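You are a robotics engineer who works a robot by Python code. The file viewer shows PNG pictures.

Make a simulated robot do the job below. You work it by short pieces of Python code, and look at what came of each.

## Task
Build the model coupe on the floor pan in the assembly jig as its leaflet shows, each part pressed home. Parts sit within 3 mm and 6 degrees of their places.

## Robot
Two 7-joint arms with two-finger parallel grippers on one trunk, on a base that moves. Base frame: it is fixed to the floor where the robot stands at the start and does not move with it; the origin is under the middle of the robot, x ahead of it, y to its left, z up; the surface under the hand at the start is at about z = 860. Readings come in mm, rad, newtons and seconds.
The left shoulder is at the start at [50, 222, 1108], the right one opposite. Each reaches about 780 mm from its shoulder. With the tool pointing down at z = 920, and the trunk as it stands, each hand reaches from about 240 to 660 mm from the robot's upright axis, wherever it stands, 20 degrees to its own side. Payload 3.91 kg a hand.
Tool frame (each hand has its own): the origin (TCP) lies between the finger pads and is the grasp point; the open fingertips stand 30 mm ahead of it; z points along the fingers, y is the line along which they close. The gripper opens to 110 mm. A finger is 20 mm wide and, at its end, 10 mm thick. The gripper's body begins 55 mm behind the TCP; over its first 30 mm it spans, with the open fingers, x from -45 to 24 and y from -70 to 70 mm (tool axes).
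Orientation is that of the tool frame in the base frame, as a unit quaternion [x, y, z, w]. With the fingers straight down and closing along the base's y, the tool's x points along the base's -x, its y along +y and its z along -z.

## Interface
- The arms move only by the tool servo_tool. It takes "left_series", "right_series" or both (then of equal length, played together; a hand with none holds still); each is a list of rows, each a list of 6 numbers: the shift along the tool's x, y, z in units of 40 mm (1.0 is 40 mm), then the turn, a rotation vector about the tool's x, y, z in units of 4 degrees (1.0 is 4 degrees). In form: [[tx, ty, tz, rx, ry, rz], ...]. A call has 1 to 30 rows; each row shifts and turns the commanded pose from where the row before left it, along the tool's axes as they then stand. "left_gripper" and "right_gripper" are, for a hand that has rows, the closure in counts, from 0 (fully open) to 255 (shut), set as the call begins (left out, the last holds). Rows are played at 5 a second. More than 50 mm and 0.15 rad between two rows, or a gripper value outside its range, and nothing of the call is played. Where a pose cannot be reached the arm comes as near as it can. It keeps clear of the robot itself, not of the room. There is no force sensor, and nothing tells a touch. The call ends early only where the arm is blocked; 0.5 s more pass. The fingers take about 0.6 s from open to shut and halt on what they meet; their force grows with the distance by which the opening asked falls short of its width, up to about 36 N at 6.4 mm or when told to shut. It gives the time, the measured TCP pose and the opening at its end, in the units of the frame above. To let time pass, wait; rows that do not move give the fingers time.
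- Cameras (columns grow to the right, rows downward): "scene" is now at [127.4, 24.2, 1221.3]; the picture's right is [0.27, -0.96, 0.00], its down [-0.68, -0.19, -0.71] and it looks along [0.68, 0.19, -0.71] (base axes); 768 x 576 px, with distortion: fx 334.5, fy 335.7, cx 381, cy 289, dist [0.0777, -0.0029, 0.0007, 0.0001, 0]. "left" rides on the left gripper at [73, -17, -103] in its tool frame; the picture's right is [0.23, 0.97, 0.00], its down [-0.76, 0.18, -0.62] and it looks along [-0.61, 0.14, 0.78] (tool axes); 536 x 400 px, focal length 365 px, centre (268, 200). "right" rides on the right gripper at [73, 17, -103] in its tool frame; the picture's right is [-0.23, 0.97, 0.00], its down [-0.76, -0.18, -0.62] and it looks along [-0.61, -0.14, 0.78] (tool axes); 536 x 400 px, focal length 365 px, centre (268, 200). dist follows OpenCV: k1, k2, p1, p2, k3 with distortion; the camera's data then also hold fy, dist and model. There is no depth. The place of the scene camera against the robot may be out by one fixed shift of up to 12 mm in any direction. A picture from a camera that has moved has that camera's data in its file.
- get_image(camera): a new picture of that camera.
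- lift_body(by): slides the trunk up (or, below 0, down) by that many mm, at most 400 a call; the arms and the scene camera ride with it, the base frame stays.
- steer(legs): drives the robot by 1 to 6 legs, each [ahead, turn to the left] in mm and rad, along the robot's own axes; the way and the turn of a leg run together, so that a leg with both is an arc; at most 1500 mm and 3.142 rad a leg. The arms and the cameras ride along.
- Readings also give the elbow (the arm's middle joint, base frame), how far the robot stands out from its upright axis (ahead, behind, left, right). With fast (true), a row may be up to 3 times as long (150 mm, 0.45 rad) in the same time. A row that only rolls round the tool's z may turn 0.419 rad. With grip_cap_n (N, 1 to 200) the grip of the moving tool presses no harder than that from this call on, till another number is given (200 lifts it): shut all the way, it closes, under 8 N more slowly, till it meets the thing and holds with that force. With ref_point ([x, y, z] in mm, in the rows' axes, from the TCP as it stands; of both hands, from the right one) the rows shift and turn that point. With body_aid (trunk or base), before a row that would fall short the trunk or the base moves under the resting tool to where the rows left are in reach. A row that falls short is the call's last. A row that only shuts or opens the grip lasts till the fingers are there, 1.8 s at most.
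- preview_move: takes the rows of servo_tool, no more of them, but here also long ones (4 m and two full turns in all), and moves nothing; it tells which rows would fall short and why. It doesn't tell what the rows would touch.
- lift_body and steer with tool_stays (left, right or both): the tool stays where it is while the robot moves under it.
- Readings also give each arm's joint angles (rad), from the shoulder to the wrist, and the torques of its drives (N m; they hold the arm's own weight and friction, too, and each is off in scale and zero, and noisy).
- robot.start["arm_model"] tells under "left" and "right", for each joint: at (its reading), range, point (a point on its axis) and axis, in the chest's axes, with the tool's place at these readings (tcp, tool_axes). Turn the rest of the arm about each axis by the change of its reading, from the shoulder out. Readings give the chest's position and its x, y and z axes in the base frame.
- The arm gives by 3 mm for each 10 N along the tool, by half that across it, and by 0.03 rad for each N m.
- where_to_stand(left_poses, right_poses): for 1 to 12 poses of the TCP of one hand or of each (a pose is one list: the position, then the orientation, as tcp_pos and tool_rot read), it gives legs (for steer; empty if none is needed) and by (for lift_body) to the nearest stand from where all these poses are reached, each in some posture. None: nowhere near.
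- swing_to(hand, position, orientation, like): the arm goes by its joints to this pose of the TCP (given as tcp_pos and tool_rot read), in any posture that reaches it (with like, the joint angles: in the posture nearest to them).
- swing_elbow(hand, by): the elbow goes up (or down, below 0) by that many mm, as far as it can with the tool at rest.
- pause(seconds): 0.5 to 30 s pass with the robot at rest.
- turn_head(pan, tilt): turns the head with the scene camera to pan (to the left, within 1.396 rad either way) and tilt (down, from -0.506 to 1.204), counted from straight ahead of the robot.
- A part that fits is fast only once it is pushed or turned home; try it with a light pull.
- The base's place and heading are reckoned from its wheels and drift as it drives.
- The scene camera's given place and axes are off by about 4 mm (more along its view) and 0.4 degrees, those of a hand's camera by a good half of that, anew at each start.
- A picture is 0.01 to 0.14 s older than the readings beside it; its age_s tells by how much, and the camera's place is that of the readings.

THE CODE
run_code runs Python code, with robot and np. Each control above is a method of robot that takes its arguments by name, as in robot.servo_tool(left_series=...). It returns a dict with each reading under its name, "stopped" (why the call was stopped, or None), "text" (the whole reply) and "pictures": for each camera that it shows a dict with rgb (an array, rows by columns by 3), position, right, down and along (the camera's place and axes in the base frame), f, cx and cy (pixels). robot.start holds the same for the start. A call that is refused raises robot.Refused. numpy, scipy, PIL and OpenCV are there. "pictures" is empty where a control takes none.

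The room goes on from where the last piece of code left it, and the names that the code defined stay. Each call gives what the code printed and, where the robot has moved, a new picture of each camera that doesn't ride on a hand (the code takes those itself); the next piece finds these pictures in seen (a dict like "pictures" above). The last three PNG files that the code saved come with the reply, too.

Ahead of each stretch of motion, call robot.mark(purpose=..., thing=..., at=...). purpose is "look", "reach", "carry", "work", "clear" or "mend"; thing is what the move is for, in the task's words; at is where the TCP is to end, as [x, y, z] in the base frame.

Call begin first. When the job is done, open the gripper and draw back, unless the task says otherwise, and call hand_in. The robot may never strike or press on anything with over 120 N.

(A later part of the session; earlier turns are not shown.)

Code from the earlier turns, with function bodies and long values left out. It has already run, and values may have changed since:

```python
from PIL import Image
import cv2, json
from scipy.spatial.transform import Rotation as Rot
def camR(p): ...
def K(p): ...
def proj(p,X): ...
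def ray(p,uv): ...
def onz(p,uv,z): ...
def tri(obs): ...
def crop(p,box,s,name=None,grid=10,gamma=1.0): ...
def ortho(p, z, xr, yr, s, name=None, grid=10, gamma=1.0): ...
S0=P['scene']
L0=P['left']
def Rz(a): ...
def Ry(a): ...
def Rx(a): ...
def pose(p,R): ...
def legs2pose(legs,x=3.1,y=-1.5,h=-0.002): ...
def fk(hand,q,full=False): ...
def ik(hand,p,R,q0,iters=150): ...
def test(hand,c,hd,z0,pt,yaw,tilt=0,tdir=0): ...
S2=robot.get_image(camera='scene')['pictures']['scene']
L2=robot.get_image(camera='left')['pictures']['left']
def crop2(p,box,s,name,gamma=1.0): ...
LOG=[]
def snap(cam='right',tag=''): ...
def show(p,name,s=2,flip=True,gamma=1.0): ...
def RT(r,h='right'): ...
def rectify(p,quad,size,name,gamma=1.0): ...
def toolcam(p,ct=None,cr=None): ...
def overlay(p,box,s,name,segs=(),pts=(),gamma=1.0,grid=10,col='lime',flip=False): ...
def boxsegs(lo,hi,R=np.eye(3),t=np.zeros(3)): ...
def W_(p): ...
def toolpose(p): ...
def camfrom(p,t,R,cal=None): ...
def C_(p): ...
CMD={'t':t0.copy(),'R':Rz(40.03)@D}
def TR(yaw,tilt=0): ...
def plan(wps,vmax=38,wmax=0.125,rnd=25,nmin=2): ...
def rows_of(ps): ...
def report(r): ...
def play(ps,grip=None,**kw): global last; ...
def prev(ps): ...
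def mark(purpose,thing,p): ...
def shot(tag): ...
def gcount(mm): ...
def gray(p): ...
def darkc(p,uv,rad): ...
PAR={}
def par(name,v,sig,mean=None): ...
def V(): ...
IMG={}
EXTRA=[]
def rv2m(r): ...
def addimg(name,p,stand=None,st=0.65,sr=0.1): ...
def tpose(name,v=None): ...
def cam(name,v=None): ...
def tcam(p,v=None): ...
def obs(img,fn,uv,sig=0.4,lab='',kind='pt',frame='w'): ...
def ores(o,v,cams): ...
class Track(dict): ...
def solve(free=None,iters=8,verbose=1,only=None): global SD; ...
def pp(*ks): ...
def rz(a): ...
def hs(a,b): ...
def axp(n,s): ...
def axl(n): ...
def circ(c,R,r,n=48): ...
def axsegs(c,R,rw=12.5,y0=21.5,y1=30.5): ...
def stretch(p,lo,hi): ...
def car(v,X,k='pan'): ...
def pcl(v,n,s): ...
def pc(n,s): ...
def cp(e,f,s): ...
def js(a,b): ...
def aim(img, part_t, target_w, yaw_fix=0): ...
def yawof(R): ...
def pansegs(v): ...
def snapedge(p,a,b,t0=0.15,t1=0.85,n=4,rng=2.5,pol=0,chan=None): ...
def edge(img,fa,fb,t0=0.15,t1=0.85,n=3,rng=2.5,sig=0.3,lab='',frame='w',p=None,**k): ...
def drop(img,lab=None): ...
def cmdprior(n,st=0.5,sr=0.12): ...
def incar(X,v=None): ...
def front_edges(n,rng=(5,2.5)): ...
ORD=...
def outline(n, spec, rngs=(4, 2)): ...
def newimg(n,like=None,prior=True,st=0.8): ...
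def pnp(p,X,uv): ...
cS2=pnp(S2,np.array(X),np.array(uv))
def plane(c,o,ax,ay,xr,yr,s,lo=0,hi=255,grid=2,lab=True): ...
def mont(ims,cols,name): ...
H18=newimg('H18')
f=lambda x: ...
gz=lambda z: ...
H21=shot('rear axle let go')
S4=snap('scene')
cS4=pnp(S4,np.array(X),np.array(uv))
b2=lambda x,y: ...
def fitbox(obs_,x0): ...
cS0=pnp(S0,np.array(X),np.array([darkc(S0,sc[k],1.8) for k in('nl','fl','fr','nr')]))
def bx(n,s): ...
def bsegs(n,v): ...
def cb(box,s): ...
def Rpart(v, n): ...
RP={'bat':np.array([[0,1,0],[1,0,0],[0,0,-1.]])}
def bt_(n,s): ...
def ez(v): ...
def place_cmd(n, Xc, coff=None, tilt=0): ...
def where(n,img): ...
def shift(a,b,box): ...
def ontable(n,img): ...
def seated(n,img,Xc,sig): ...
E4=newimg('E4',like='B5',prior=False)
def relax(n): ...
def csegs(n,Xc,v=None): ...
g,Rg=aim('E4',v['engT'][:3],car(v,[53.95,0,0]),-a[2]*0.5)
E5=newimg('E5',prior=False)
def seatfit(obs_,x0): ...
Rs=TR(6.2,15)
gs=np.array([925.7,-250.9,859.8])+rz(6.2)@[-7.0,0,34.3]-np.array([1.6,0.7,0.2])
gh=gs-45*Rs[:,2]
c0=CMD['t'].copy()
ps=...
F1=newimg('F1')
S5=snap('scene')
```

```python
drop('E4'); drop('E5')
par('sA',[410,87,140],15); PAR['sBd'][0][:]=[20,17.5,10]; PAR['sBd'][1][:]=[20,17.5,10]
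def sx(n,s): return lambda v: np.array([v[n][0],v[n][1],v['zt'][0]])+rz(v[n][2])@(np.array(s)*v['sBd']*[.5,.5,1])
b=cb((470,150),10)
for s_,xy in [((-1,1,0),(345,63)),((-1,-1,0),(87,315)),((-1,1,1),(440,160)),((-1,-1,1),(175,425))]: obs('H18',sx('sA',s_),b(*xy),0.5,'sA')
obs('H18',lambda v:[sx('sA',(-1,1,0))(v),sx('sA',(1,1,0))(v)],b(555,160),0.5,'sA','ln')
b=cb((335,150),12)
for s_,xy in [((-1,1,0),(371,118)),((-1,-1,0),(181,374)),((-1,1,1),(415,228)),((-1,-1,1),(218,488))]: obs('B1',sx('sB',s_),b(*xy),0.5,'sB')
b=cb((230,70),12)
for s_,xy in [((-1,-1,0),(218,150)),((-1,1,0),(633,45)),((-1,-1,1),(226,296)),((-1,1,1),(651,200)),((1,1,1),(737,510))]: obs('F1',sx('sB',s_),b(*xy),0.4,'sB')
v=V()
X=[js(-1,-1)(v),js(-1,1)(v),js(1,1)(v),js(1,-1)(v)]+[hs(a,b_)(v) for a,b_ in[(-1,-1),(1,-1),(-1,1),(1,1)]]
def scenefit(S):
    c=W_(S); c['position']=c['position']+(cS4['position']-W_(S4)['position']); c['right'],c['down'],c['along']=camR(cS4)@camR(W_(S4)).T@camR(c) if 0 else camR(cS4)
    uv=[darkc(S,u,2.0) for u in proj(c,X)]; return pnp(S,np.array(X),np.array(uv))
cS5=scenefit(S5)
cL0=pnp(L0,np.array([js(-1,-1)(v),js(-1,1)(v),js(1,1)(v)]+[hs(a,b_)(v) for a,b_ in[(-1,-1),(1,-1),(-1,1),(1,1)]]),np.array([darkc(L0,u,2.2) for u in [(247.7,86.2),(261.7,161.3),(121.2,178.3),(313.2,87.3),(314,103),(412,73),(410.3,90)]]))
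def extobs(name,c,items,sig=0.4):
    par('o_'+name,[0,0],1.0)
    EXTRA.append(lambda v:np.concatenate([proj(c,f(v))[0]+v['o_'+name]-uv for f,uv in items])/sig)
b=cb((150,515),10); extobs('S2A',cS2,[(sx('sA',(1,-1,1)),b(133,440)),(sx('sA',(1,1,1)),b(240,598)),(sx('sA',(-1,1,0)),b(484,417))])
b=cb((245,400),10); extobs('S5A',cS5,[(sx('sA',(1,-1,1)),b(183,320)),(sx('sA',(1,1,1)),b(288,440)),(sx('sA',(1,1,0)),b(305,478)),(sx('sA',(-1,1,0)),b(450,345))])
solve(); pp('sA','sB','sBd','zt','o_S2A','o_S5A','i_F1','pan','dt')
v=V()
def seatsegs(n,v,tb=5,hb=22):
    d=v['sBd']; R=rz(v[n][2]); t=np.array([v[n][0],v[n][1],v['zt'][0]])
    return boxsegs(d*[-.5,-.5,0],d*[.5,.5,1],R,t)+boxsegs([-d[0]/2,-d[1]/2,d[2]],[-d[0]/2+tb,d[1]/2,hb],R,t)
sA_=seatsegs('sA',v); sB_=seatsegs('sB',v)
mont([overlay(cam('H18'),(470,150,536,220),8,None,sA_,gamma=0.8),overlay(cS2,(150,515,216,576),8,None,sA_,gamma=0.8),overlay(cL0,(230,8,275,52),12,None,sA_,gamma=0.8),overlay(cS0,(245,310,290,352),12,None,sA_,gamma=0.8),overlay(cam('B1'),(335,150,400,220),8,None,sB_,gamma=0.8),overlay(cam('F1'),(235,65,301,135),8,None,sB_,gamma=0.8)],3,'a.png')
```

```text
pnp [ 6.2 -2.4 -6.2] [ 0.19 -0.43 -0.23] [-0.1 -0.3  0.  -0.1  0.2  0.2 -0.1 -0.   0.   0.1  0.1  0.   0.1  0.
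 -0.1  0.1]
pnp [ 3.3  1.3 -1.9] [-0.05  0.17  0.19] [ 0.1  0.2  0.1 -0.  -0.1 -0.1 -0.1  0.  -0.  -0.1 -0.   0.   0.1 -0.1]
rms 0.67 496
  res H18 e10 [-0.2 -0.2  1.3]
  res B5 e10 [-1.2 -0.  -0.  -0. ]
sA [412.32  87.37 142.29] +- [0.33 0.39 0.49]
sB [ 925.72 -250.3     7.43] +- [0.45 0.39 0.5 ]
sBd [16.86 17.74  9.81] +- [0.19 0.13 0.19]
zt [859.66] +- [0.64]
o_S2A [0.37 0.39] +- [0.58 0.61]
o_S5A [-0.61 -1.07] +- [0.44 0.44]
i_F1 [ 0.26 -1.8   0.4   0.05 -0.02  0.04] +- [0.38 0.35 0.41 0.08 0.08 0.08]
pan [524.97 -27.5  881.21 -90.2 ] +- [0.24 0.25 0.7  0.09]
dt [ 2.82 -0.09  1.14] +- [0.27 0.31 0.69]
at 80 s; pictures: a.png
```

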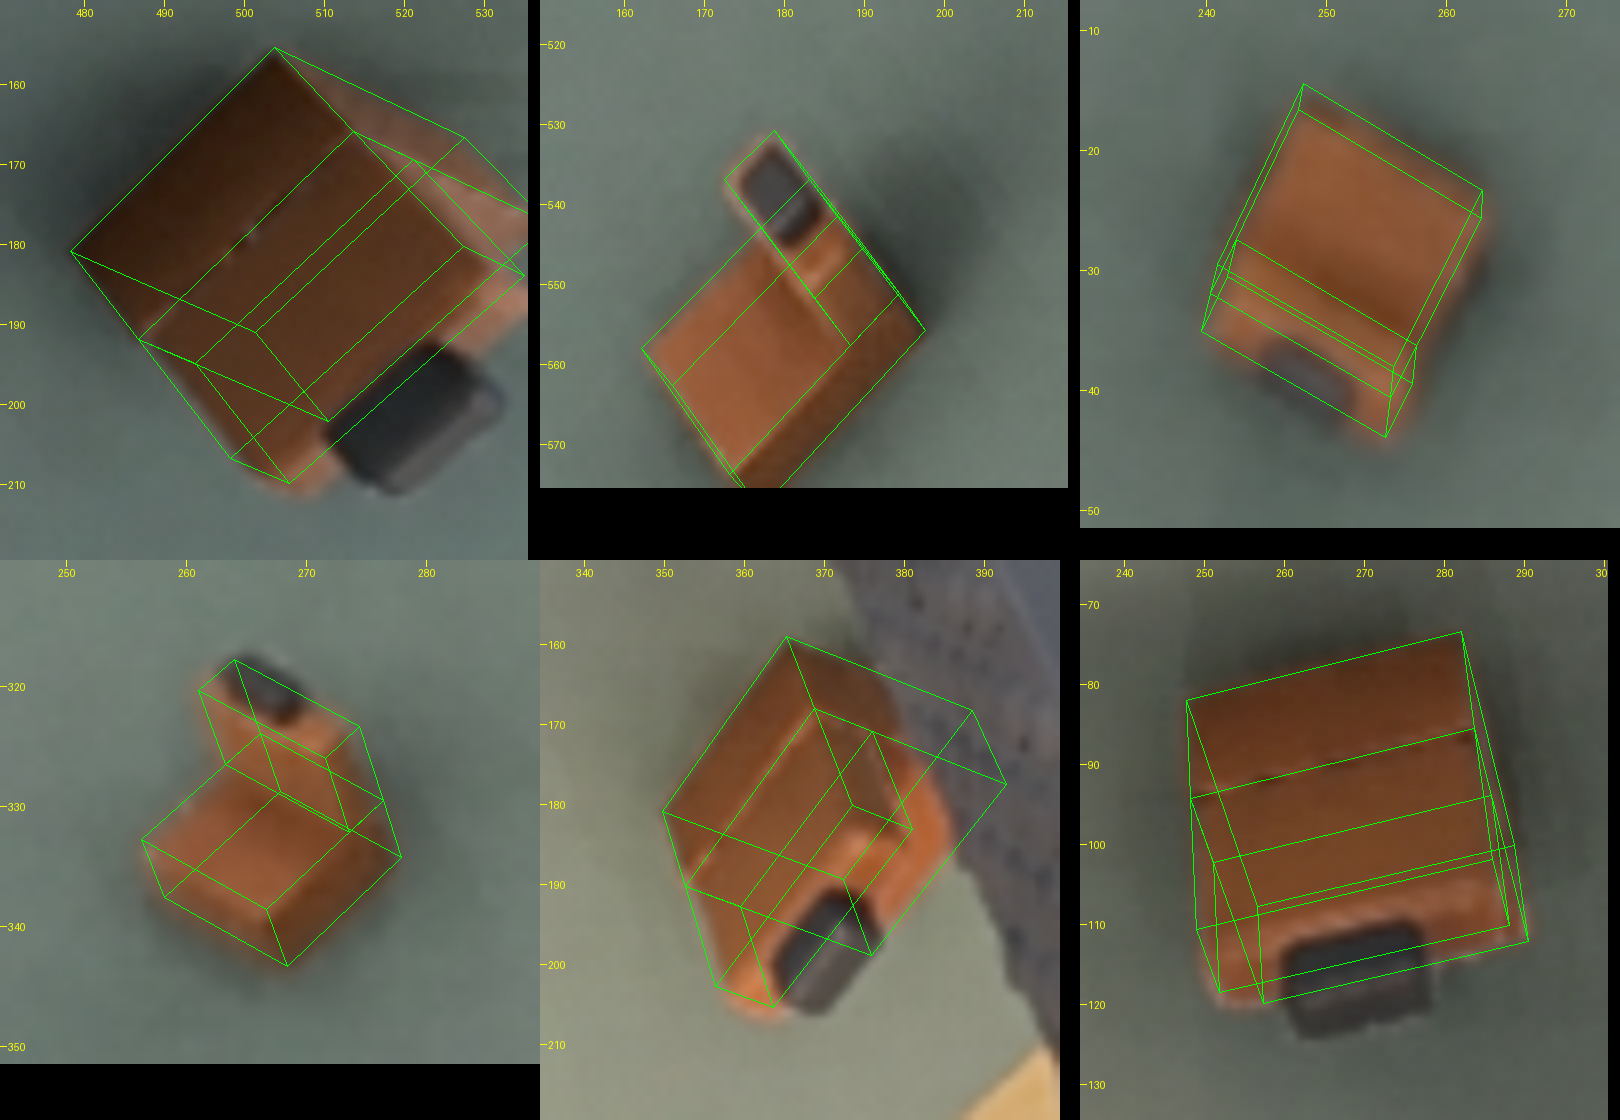

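```python
# leaflet plane from its corners
BR=np.array([702,-75.8,860.]); BL=np.array([733.5,342,860.]); TRc=np.array([836,-84.4,1126.])
ex=(BR-BL)/np.linalg.norm(BR-BL); ey=TRc-BR; ey-=ex*(ex@ey); ey/=np.linalg.norm(ey)
def leaf(c,xr,yr,s):
    W=int((xr[1]-xr[0])*s);H=int((yr[1]-yr[0])*s)
    xx,yy=np.meshgrid(xr[0]+(np.arange(W)+.5)/s,yr[1]-(np.arange(H)+.5)/s)
    uv=proj(c,BR+xx.ravel()[:,None]*ex+yy.ravel()[:,None]*ey).reshape(H,W,2).astype(np.float32)
    return cv2.remap(c['rgb'],uv[...,0],uv[...,1],cv2.INTER_LANCZOS4)
cL2=W_(L2)
scs=[p for p in LOG if p['cam']=='scene']
ims=[leaf(c,(-115,-5),(20,95),10) for c in(cS2,cS5,cS4,cL2,cS0)]
ref=cv2.cvtColor(ims[0],cv2.COLOR_RGB2GRAY).astype(np.float32); acc=[ims[0].astype(float)]
for im in ims[1:]:
    gI=cv2.cvtColor(im,cv2.COLOR_RGB2GRAY).astype(np.float32)
    res_=cv2.matchTemplate(gI,ref[150:600,150:950],cv2.TM_CCOEFF_NORMED); _,mx,_,loc=cv2.minMaxLoc(res_)
    w=np.float32([[1,0,loc[0]-150],[0,1,loc[1]-150]])
    m=np.zeros(ref.shape,np.uint8); m[100:650,60:1040]=1
    cc,w=cv2.findTransformECC(ref,gI,w,cv2.MOTION_AFFINE,(3,200,1e-6),m,9); print(mx,cc)
    acc.append(cv2.warpAffine(im,w,(1100,750),flags=cv2.INTER_CUBIC|cv2.WARP_INVERSE_MAP,borderMode=cv2.BORDER_REPLICATE).astype(float))
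TOP=np.mean(acc[:4],0); TOP=np.clip(TOP+1.2*(TOP-cv2.GaussianBlur(TOP,(0,0),12)),0,255)
Image.fromarray((255*(TOP/255)**0.75).astype(np.uint8)).save('a.png')
Image.fromarray((255*(acc[3]/255)**0.7).astype(np.uint8)).save('b.png')
```

```text
0.9776885509490967 0.984400393333879
0.43418198823928833 0.553829735610964
0.9721590876579285 0.9797009035638622
0.9725262522697449 0.9835193032257149
at 80 s; pictures: a.png, b.png
```

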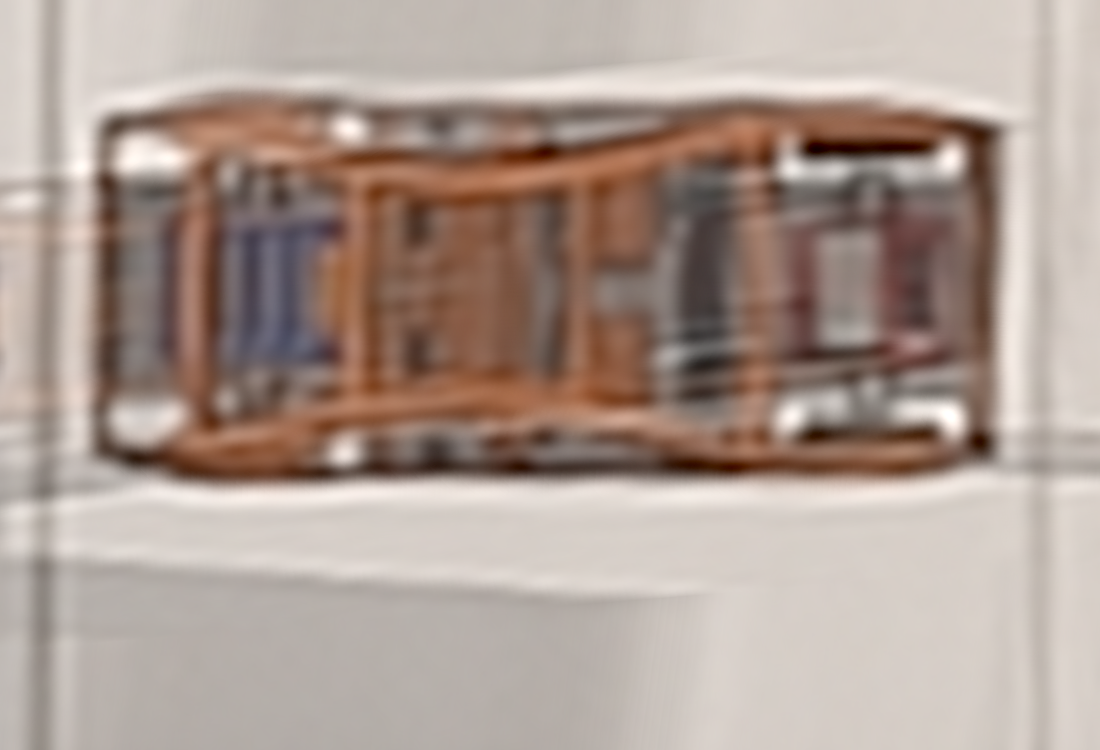

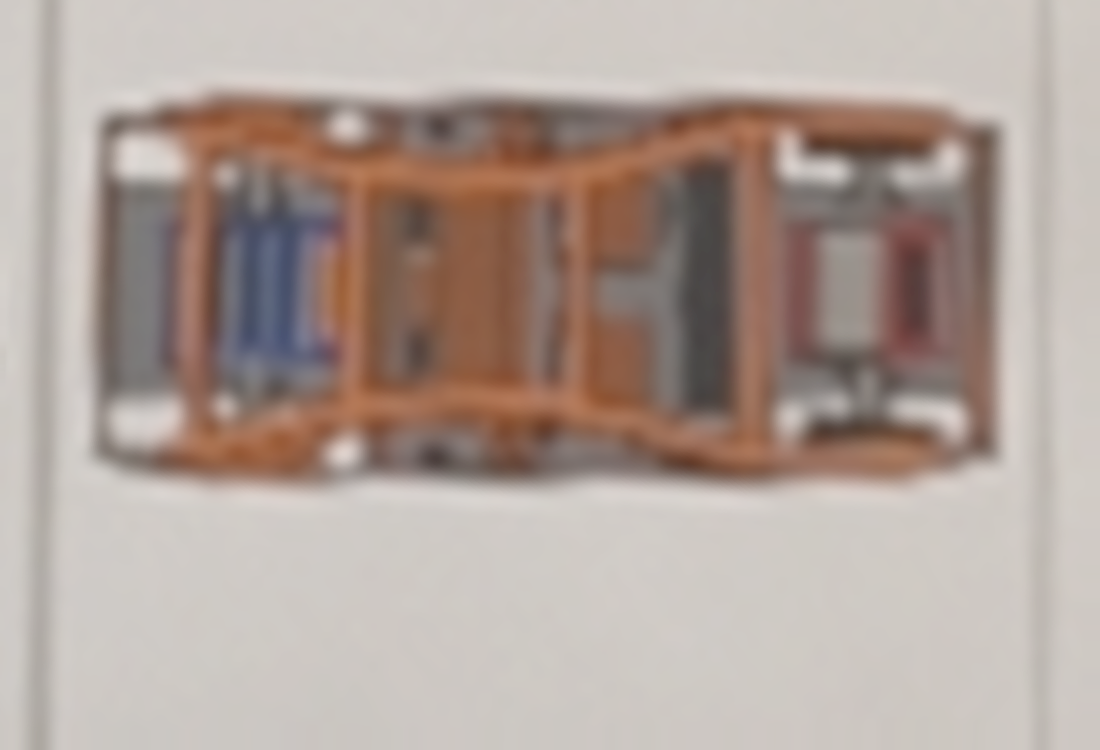

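```python
v=V(); RP['sB']=TR(0,15).T
pt=RP['sB']@np.array([7.0,0,-34.8]); print(pt)
dy=v['sB'][2]-yawof(tpose('F1')[1])
g,Rg=aim('F1',pt,[v['sB'][0],v['sB'][1],v['zt'][0]],dy); print(g,dy)
mark('reach','seat',g)
play(plan([(g-28*Rg[:,2],Rg),(g,Rg)],vmax=18,rnd=8))
F2=newimg('F2',like='F1')
play([(CMD['t'],CMD['R'])],grip=255)
F3=shot('seat B gripped')
overlay(cam('F2'),(220,100,320,200),9,'a.png',seatsegs('sB',v,5,24),gamma=0.8)
crop(F3,(220,100,320,200),10,'b.png',gamma=0.8)
```

```text
[ 2.24542199  0.         35.42595207]
[ 916.84018997 -251.93779144  894.39839259] 1.2002317349934186
cmd [ 916.84 -251.94  894.4 ] meas-cmd [1.23 1.17 1.6 ] rot err deg [-0.02 -0.08  0.11] gap 32.5 stopped None clock 81.5
  q [1.368, 1.264, -1.372, 0.929, -1.686, 1.283, -2.901] tau [6.46, 2.25, 7.06, 2.13, -0.27, -0.28, -0.16] elbow [ 596. -337. 1091.] chest z 1107.6
cmd [ 916.84 -251.94  894.4 ] meas-cmd [1.16 0.98 1.6 ] rot err deg [-0.02 -0.08  0.11] gap 17.6 stopped None clock 82.1
  q [1.368, 1.264, -1.372, 0.929, -1.686, 1.283, -2.901] tau [6.56, 1.71, 7.17, 1.84, -0.26, -0.3, -0.16] elbow [ 596. -337. 1091.] chest z 1107.6
at 82 s; pictures: scene, a.png, b.png
```

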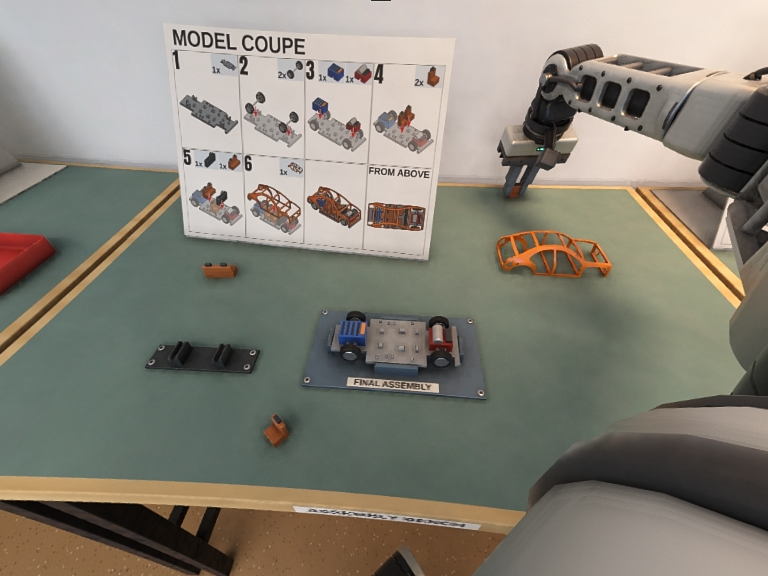

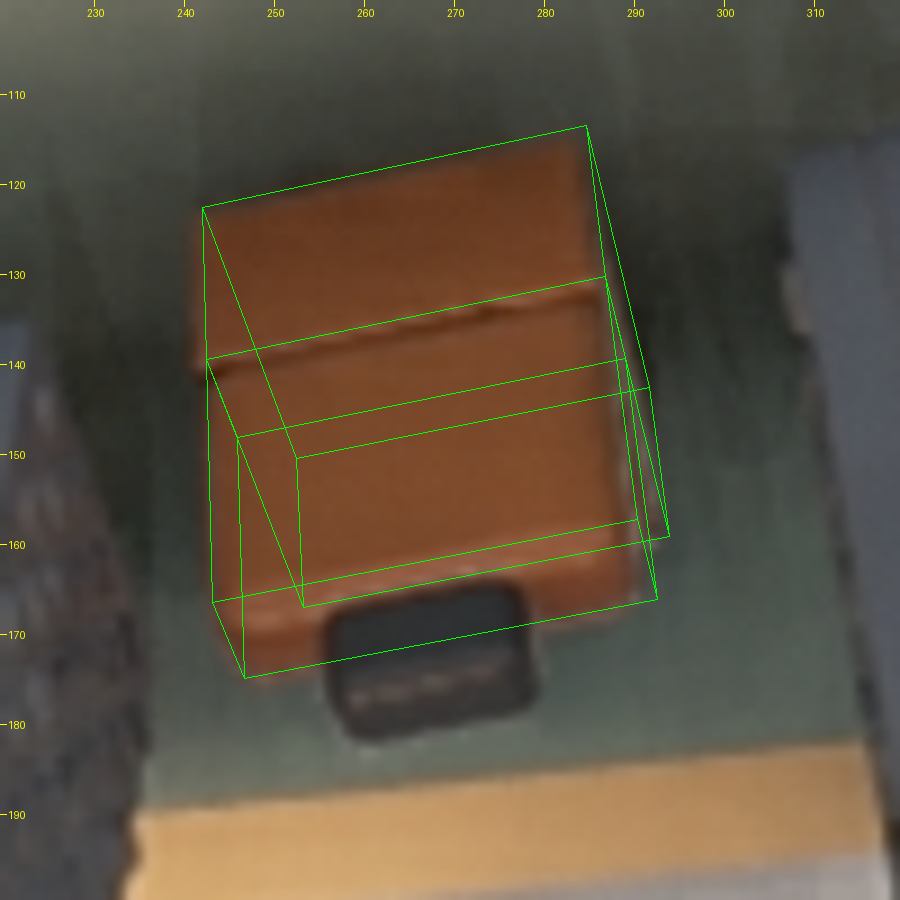

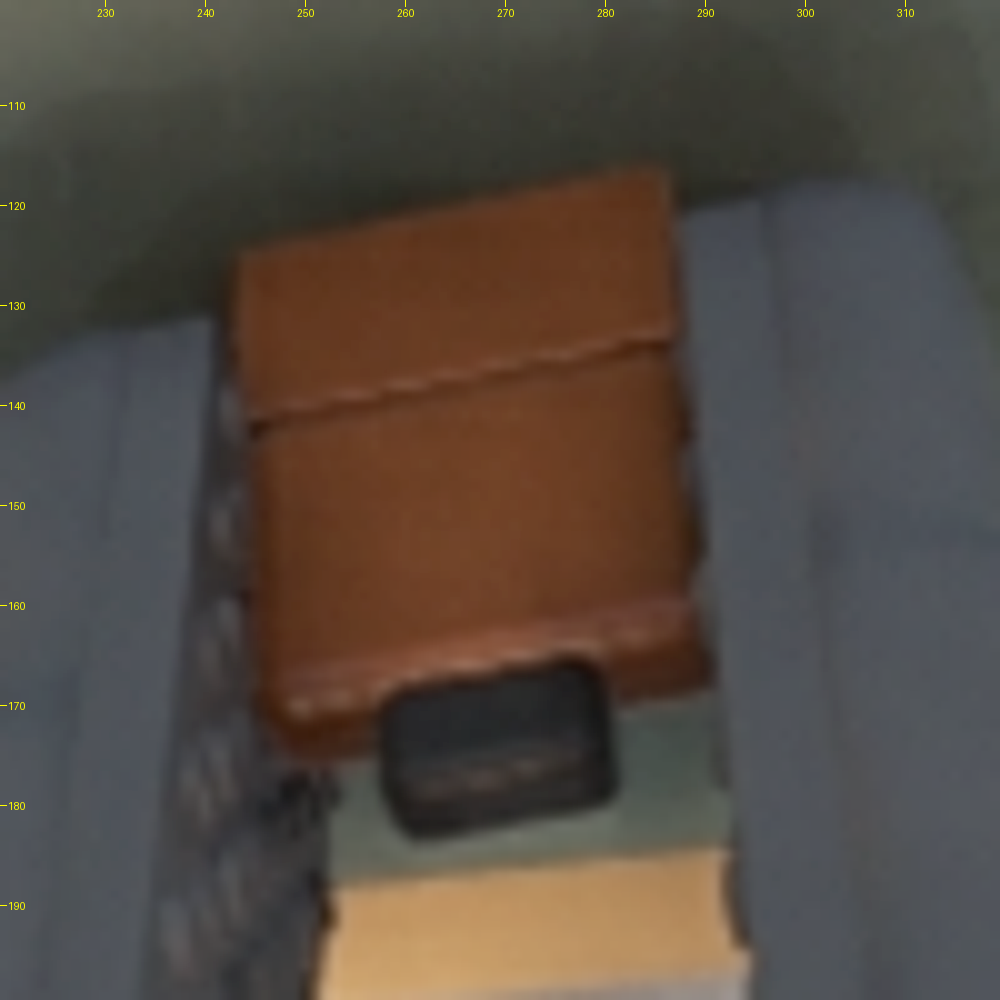

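```python
b=cb((220,100),9)
for s_,xy in [((-1,-1,0),(193,217)),((-1,1,0),(577,138)),((-1,-1,1),(197,372)),((-1,1,1),(598,290))]: obs('F2',sx('sB',s_),b(*xy),0.4,'sB')
par('sBT',np.r_[pt,0,0,0],np.array([3,1,3,0.5,0.7,0.5]))
b=cb((220,100),10)
for s_,xy in [((-1,-1,0),(231,252)),((-1,1,0),(668,161)),((-1,-1,1),(237,425)),((-1,1,1),(685,334))]: obs('F3',bt_('sB',s_),b(*xy),0.4,'sB',frame='t')
EXTRA.append(lambda v:(v['sBd'][1]-18.2)/0.25)
ontable('sB','F2')
solve(); pp('sBT','sBd','sB','zt','pan')
t,R=tpose('F2'); v=V(); print('before closing',R.T@(np.r_[v['sB'][:2],v['zt']]-t))
g,Rg=place_cmd('sB',[8.1,13,14],coff=np.array([2.2,0.5,0.7])); print(g,yawof(Rg),np.degrees(Rot.from_matrix(Rg@TR(-90,15).T).as_rotvec())); Rg=TR(yawof(Rg),15)
c0=CMD['t'].copy()
ps=plan([(c0+[-12,0,62],CMD['R']),((690,-225,968),TR(-35,15)),((595,-130,962),TR(-70,15)),((g[0],g[1],958),Rg),(g,Rg)],rnd=25)
prev(ps)
mark('carry','seat',g-[0,0,14])
play(ps)
F4=newimg('F4',prior=False); relax('F4')
show(F4,'r.png',2.4,gamma=0.8)
overlay(stretch(cam('F4'),10,150),(130,0,450,250),4.5,'a.png',pansegs(V())+csegs('bat',[-51.05,0,0])+csegs('eng',[53.95,0,0]),grid=20)
```

```text
rms 0.67 520
  res H18 e10 [-0.2 -0.2  1.3]
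  res B5 e10 [-1.2 -0.  -0.  -0. ]
sBT [ 1.32  0.16 35.44 -0.11  0.29  0.16] +- [0.35 0.21 0.73 0.43 0.62 0.39]
sBd [16.84 17.88  9.89] +- [0.18 0.09 0.13]
sB [ 925.79 -250.3     7.3 ] +- [0.42 0.34 0.4 ]
zt [859.68] +- [0.62]
pan [524.98 -27.45 881.23 -90.19] +- [0.23 0.25 0.69 0.09]
before closing [ 1.97746058 -0.52480677 35.29997766]
[535.69500522 -28.01425318 929.06449463] -90.17377038254621 [-0.30087935  0.12719044 -0.17343694]
19 rows: every row is in reach
cmd [535.7  -28.01 929.06] meas-cmd [2.61 1.18 0.84] rot err deg [ 0.02 -0.03 -0.02] gap 17.7 stopped None clock 86.3
  q [1.655, 0.958, -1.63, 2.201, -1.429, 1.792, 0.386] tau [6.87, -0.11, 7.25, 1.84, -0.22, 0.09, -0.23] elbow [ 623. -252. 1118.] chest z 1105.4
at 86 s; pictures: scene, r.png, a.png
```

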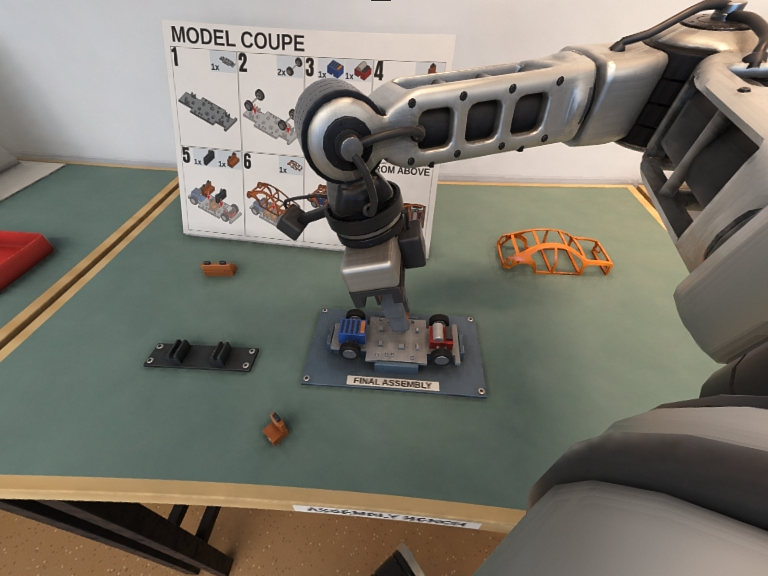

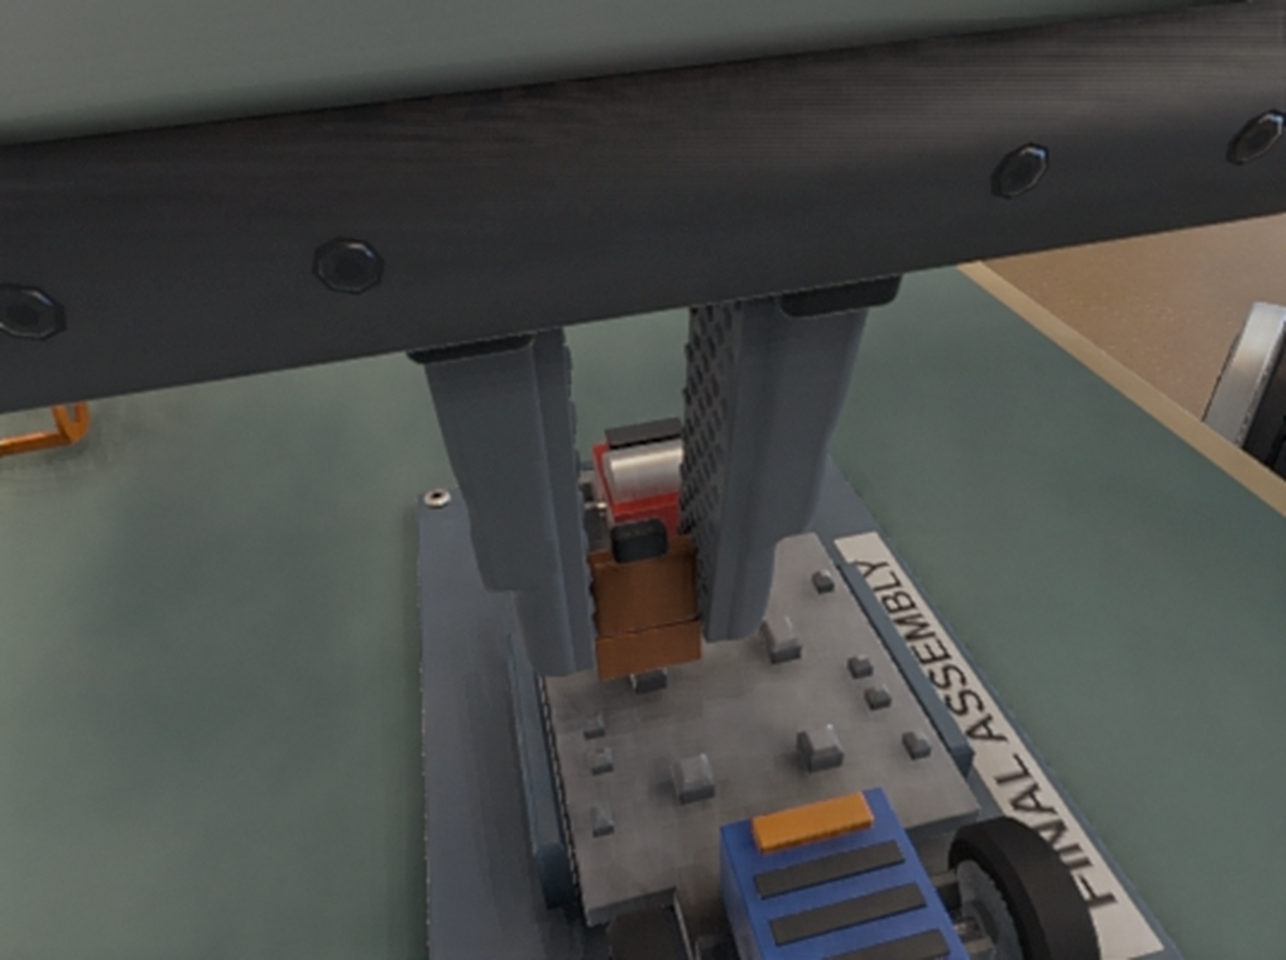

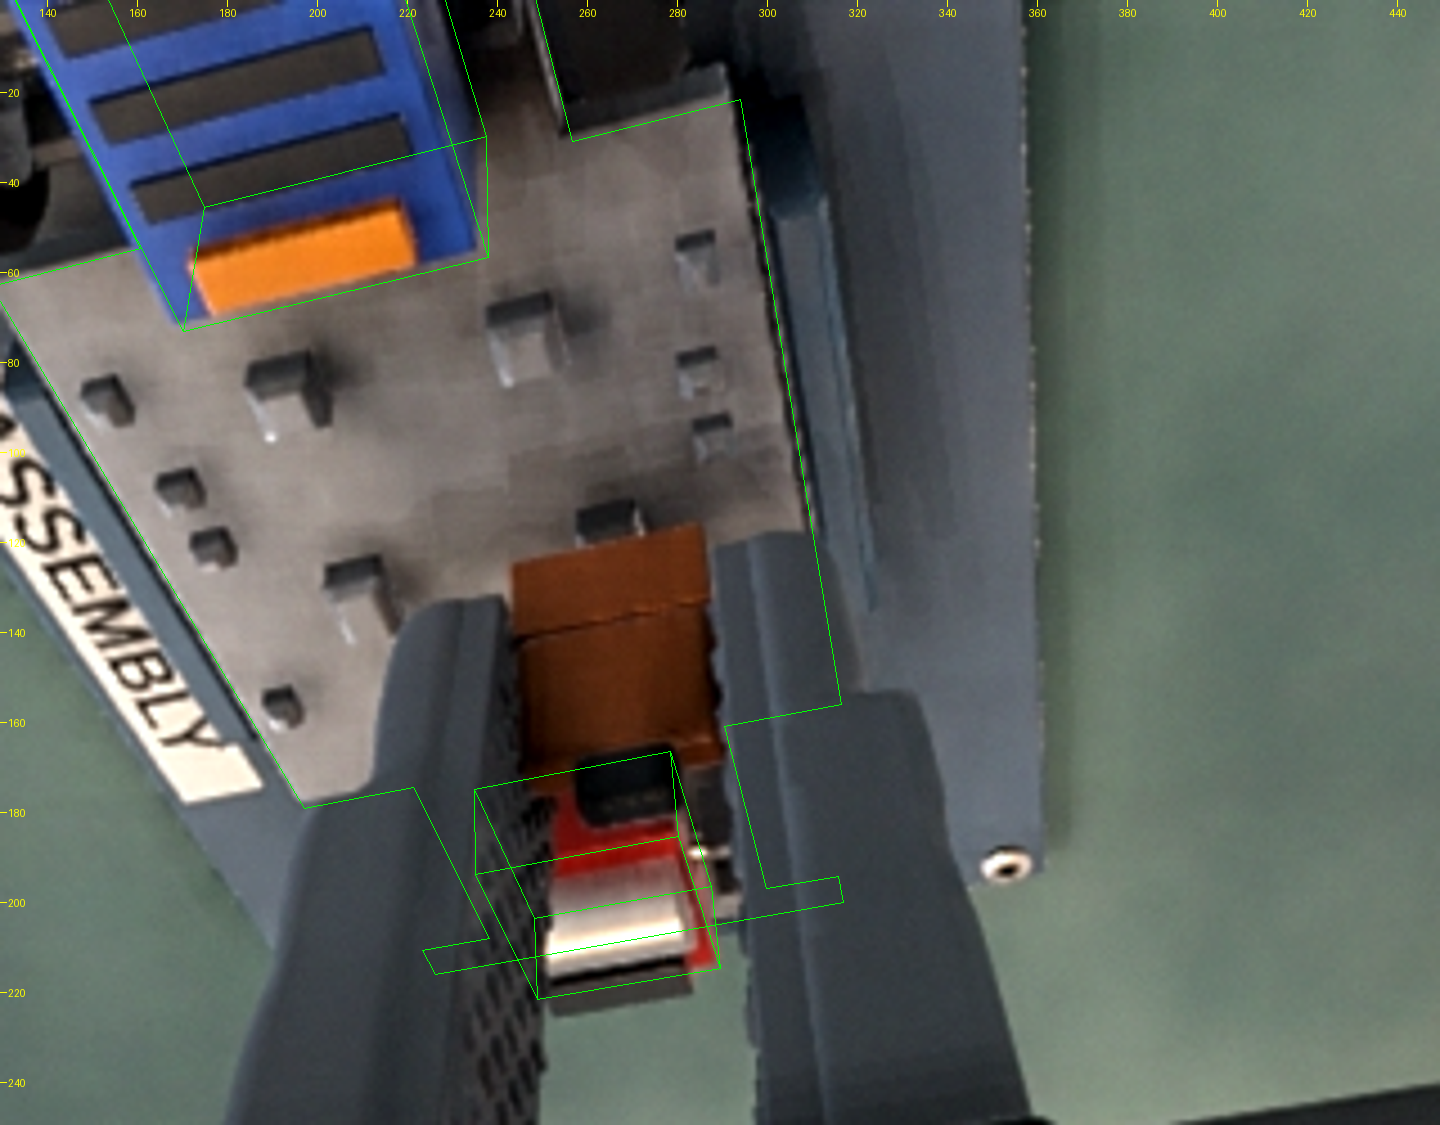

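```python
PEG={'bench':(-19.9,-14.2,8.2,13.9),'seat':(4.3,11.9,10.15,15.85),'dash':(24.7,28.4,8.6,15.0),'s1':(-21.9,-18.1,25.6,28.8),'s2':(-10.7,-7.7,23.5,27),'s3':(-3.2,-0.2,23.5,27),'s4':(19.2,22.9,25.6,28.8)}
def pegrect(n,s):
    x0,x1,y0,y1=PEG[n]; y0,y1=sorted((s*y0,s*y1))
    if n=='dash': y0,y1=(9.0,14.6) if s>0 else (-15.5,-8.1)
    return [(x1,y1,0),(x0,y1,0),(x0,y0,0),(x1,y0,0),(x1,y1,0)]   # sides: +Y, rear, -Y, front (same sense as ORD)
def pegsegs(v): return [car(v,pegrect(n,s)) for n in PEG for s in(1,-1)]
def locate(n,spec,pegs=(),extra=(),rngs=(4,1.5)):
    for r_ in rngs:
        drop(n,'e')
        for i,t0,t1,k in spec: edge(n,pc(*ORD[i]),pc(*ORD[i+1]),t0,t1,k,r_,lab='e%d'%i,pol=-1)
        for pn,s,i in pegs:
            P_=pegrect(pn,s); edge(n,lambda v,a=P_[i]:car(v,a),lambda v,a=P_[i+1]:car(v,a),0.2,0.8,1,min(r_,3),lab='e'+pn+str(s),pol=1)
        for A,B,t0,t1,k in extra: edge(n,lambda v,a=A:car(v,a),lambda v,a=B:car(v,a),t0,t1,k,r_,lab='ex')
        solve(free=['i_'+n],only=[n],iters=4,verbose=(r_==rngs[-1]))
FE=[(4,.4,.95,4),(10,.15,.8,4),(11,.05,.3,1)]
FP=[('bench',1,1),('bench',-1,1),('seat',-1,1),('s1',1,1),('s2',1,1),('s3',1,1),('s1',-1,1),('s2',-1,1),('s3',-1,1),('s4',-1,1)]
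locate('F4',FE,FP+[('seat',1,1)]); X,a=where('sB','F4')
v=V()
mont([overlay(stretch(cam('F4'),10,150),(130,10,330,200),5,None,pansegs(v)+pegsegs(v)+csegs('bat',[-51.05,0,0])),overlay(stretch(tcam(F4),0,130),(220,100,320,200),6,None,boxsegs(v['sBd']*[-.5,-.5,0],v['sBd']*[.5,.5,1],Rpart(v,'sB'),v['sBT'][:3]))],2,'a.png')
print(shift(F3,F4,(252,130,284,178)))
```

```text
rms 0.82 137
F4 sB in car [ 6.08 14.08 13.34] rot [ 0.1   0.28 -0.29] act-cmd [3.27 2.35 0.08]
[ 0.04 -0.96]
at 86 s; pictures: a.png
```

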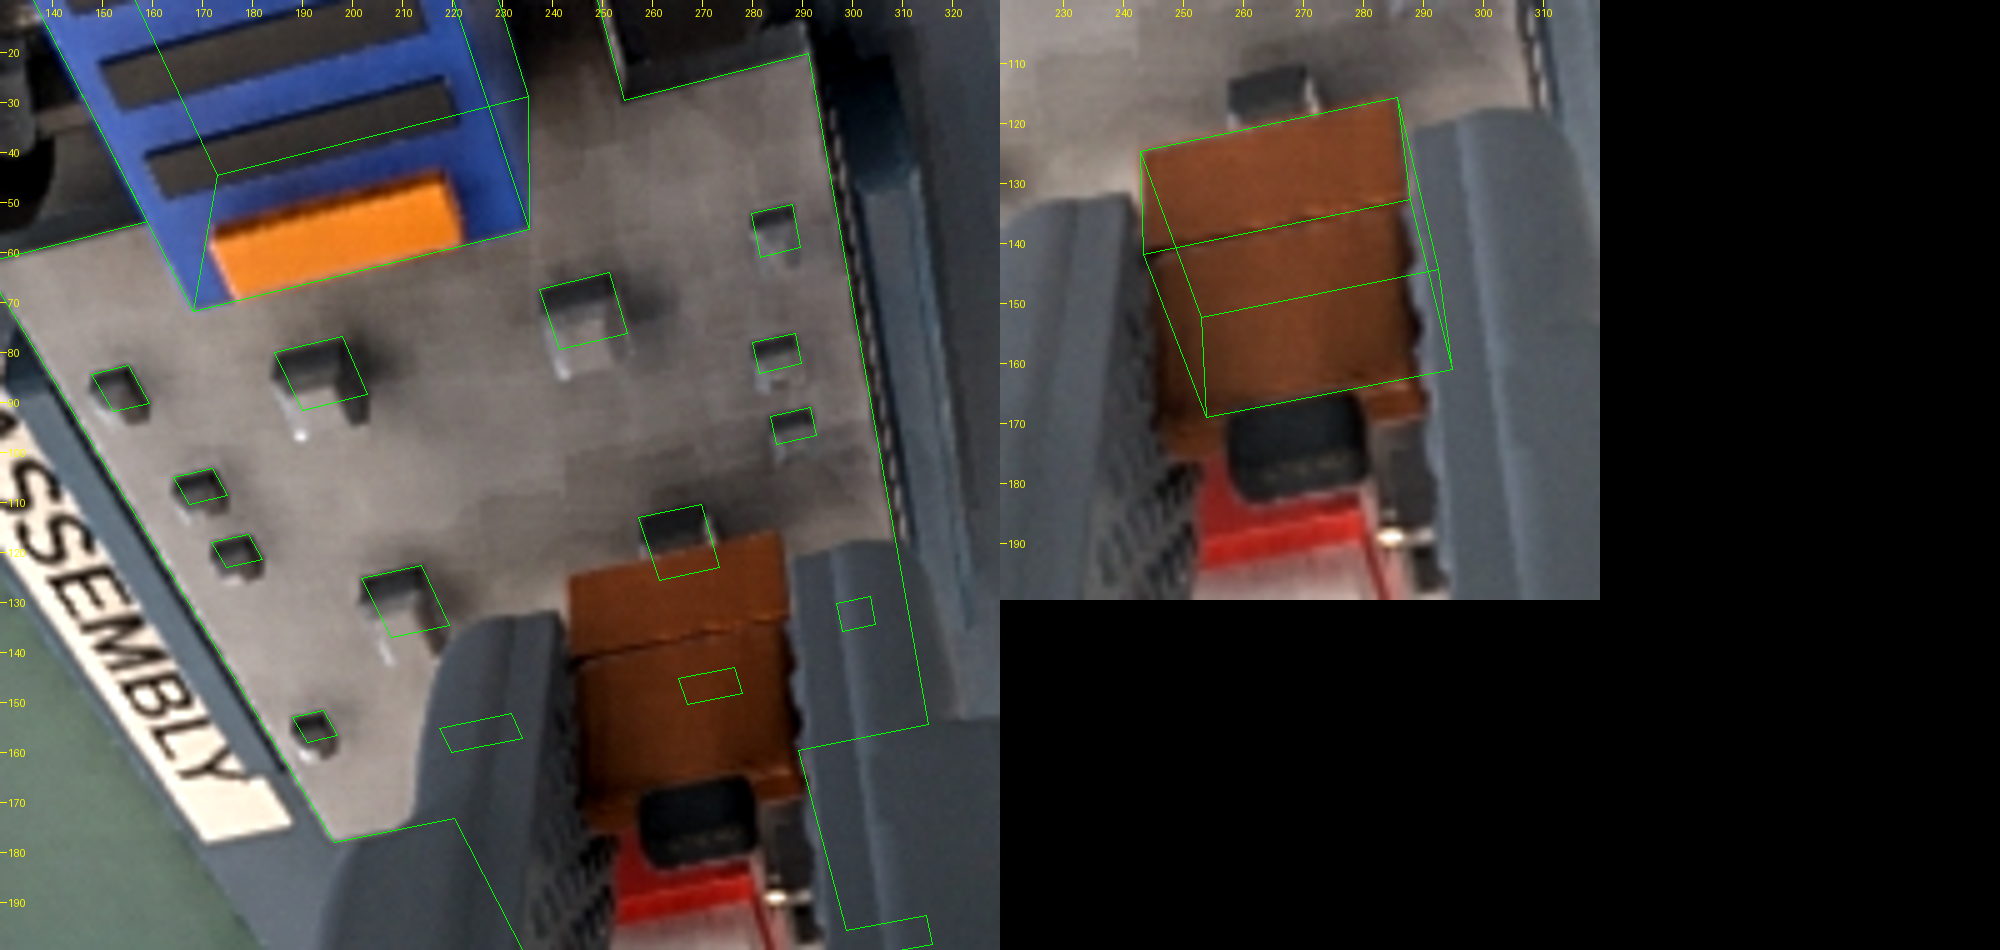

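```python
tc=tcam(F3); 
for uv in[(288.5,120.8),(241,131.3)]:
    d=ray(tc,uv)[0]; print('finger corner',tc['position']+d*(10-tc['position'][0])/d[0])
g,Rg=aim('F4',v['sBT'][:3],car(v,[8.2,13.0,6.2]),-a[2]); print(g)
mark('carry','seat',g-[0,0,6])
play([(g+[0,0,d],Rg) for d in(4,1,0)])
F5=newimg('F5',like='F4',prior=False); relax('F5')
locate('F5',FE,FP); X,a=where('sB','F5')
overlay(stretch(cam('F5'),10,150),(130,10,330,200),6,'a.png',pansegs(v)+pegsegs(v)+csegs('bat',[-51.05,0,0]))
```

```text
finger corner [10.         10.08751721 27.11856373]
finger corner [10.         -9.06366655 26.77077475]
[534.56483559 -30.13014058 921.92417915]
cmd [534.56 -30.13 921.92] meas-cmd [2.42 0.27 1.68] rot err deg [ 0.09 -0.12 -0.23] gap 17.7 stopped None clock 87.1
  q [1.639, 0.963, -1.637, 2.211, -1.45, 1.782, 0.387] tau [6.37, -0.34, 6.72, 1.61, -0.19, 0.0, -0.24] elbow [ 625. -254. 1116.] chest z 1105.4
rms 0.9 136
F5 sB in car [ 9.06 12.24  4.78] rot [ 0.26  0.29 -0.14] act-cmd [ 2.43  1.49 -1.34]
at 87 s; pictures: scene, a.png
```

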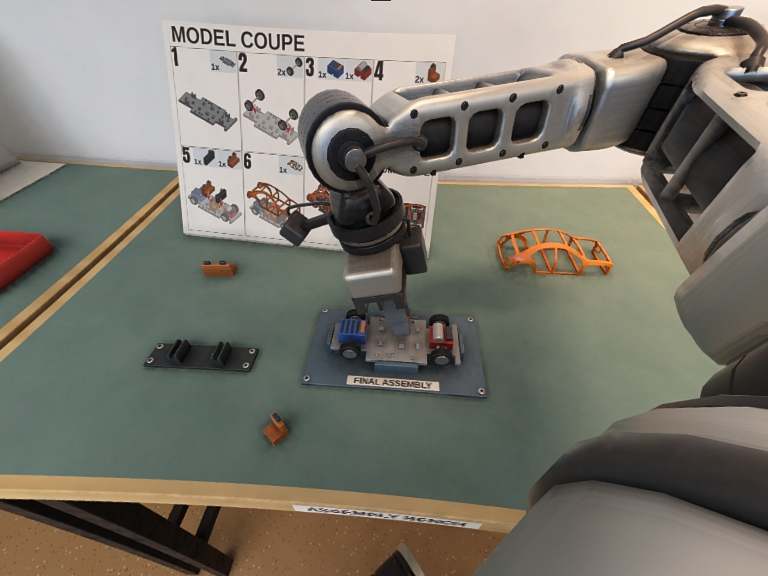

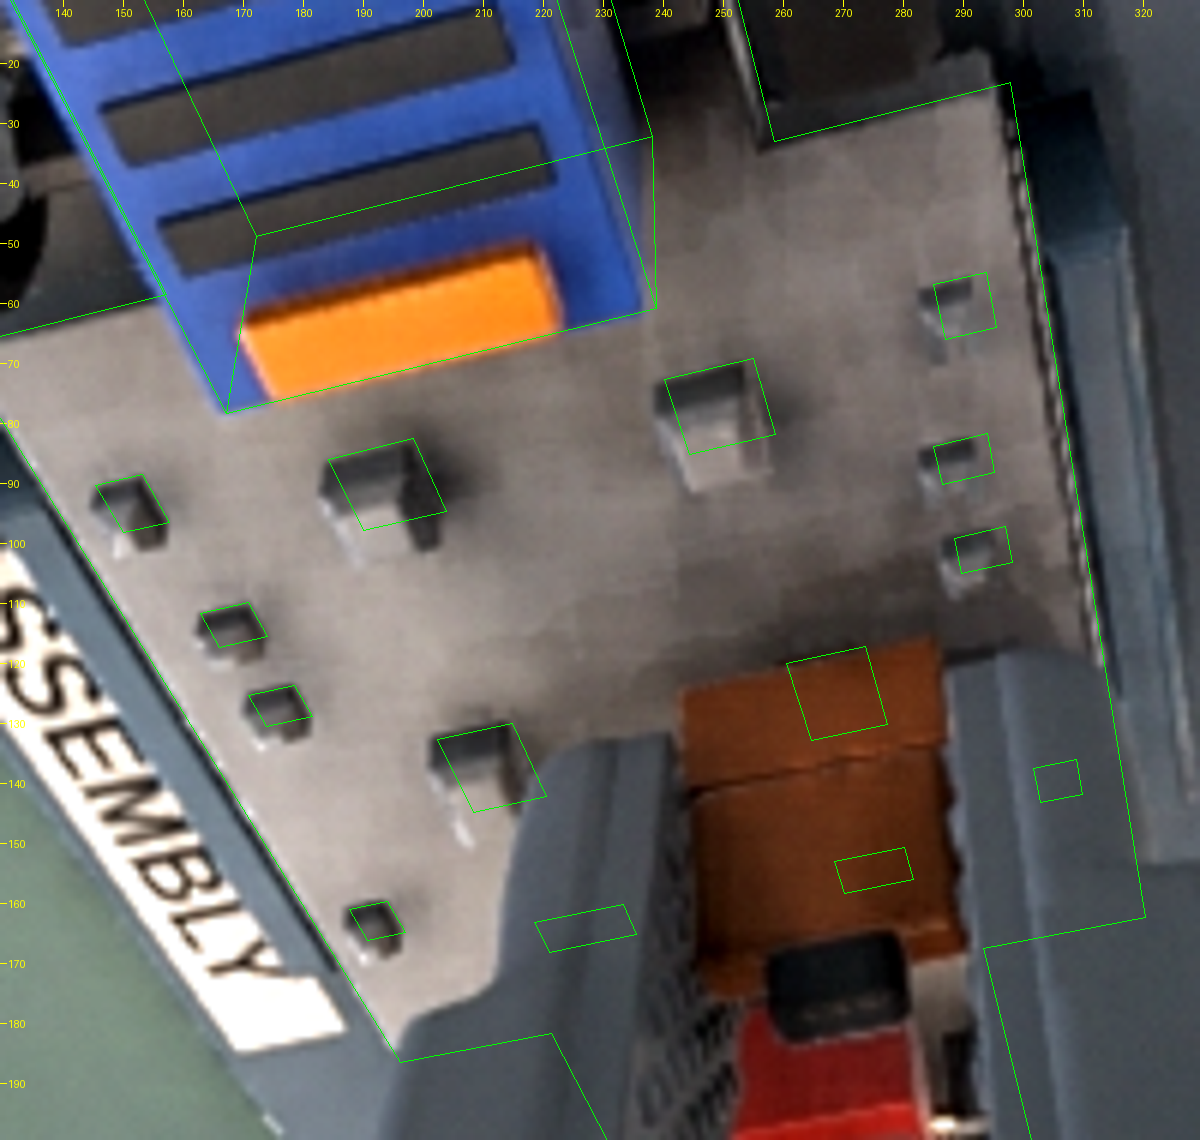

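```python
def like(n,m): PAR['i_'+n][0][:]=0; PAR['i_'+n][0][:3]=IMG[n]['p']['cmd'][0]+(tpose(m)[0]-IMG[m]['p']['cmd'][0])-IMG[n]['t']
like('F5','F4')
FP2=FP+[('bench',-1,0),('s1',-1,0),('s2',-1,0),('s3',-1,0),('s4',-1,0)]
FE2=[(4,.5,.95,4),(10,.15,.8,4)]
locate('F5',FE2,FP2,rngs=(1.3,1.0)); X,a=where('sB','F5')
overlay(stretch(cam('F5'),10,150),(130,10,330,200),6,'a.png',pansegs(v)+pegsegs(v)+csegs('bat',[-51.05,0,0]))
```

```text
rms 0.82 140
F5 sB in car [ 7.72 13.26  6.67] rot [ 0.25  0.37 -0.18] act-cmd [3.46 2.77 0.56]
at 87 s; pictures: a.png
```

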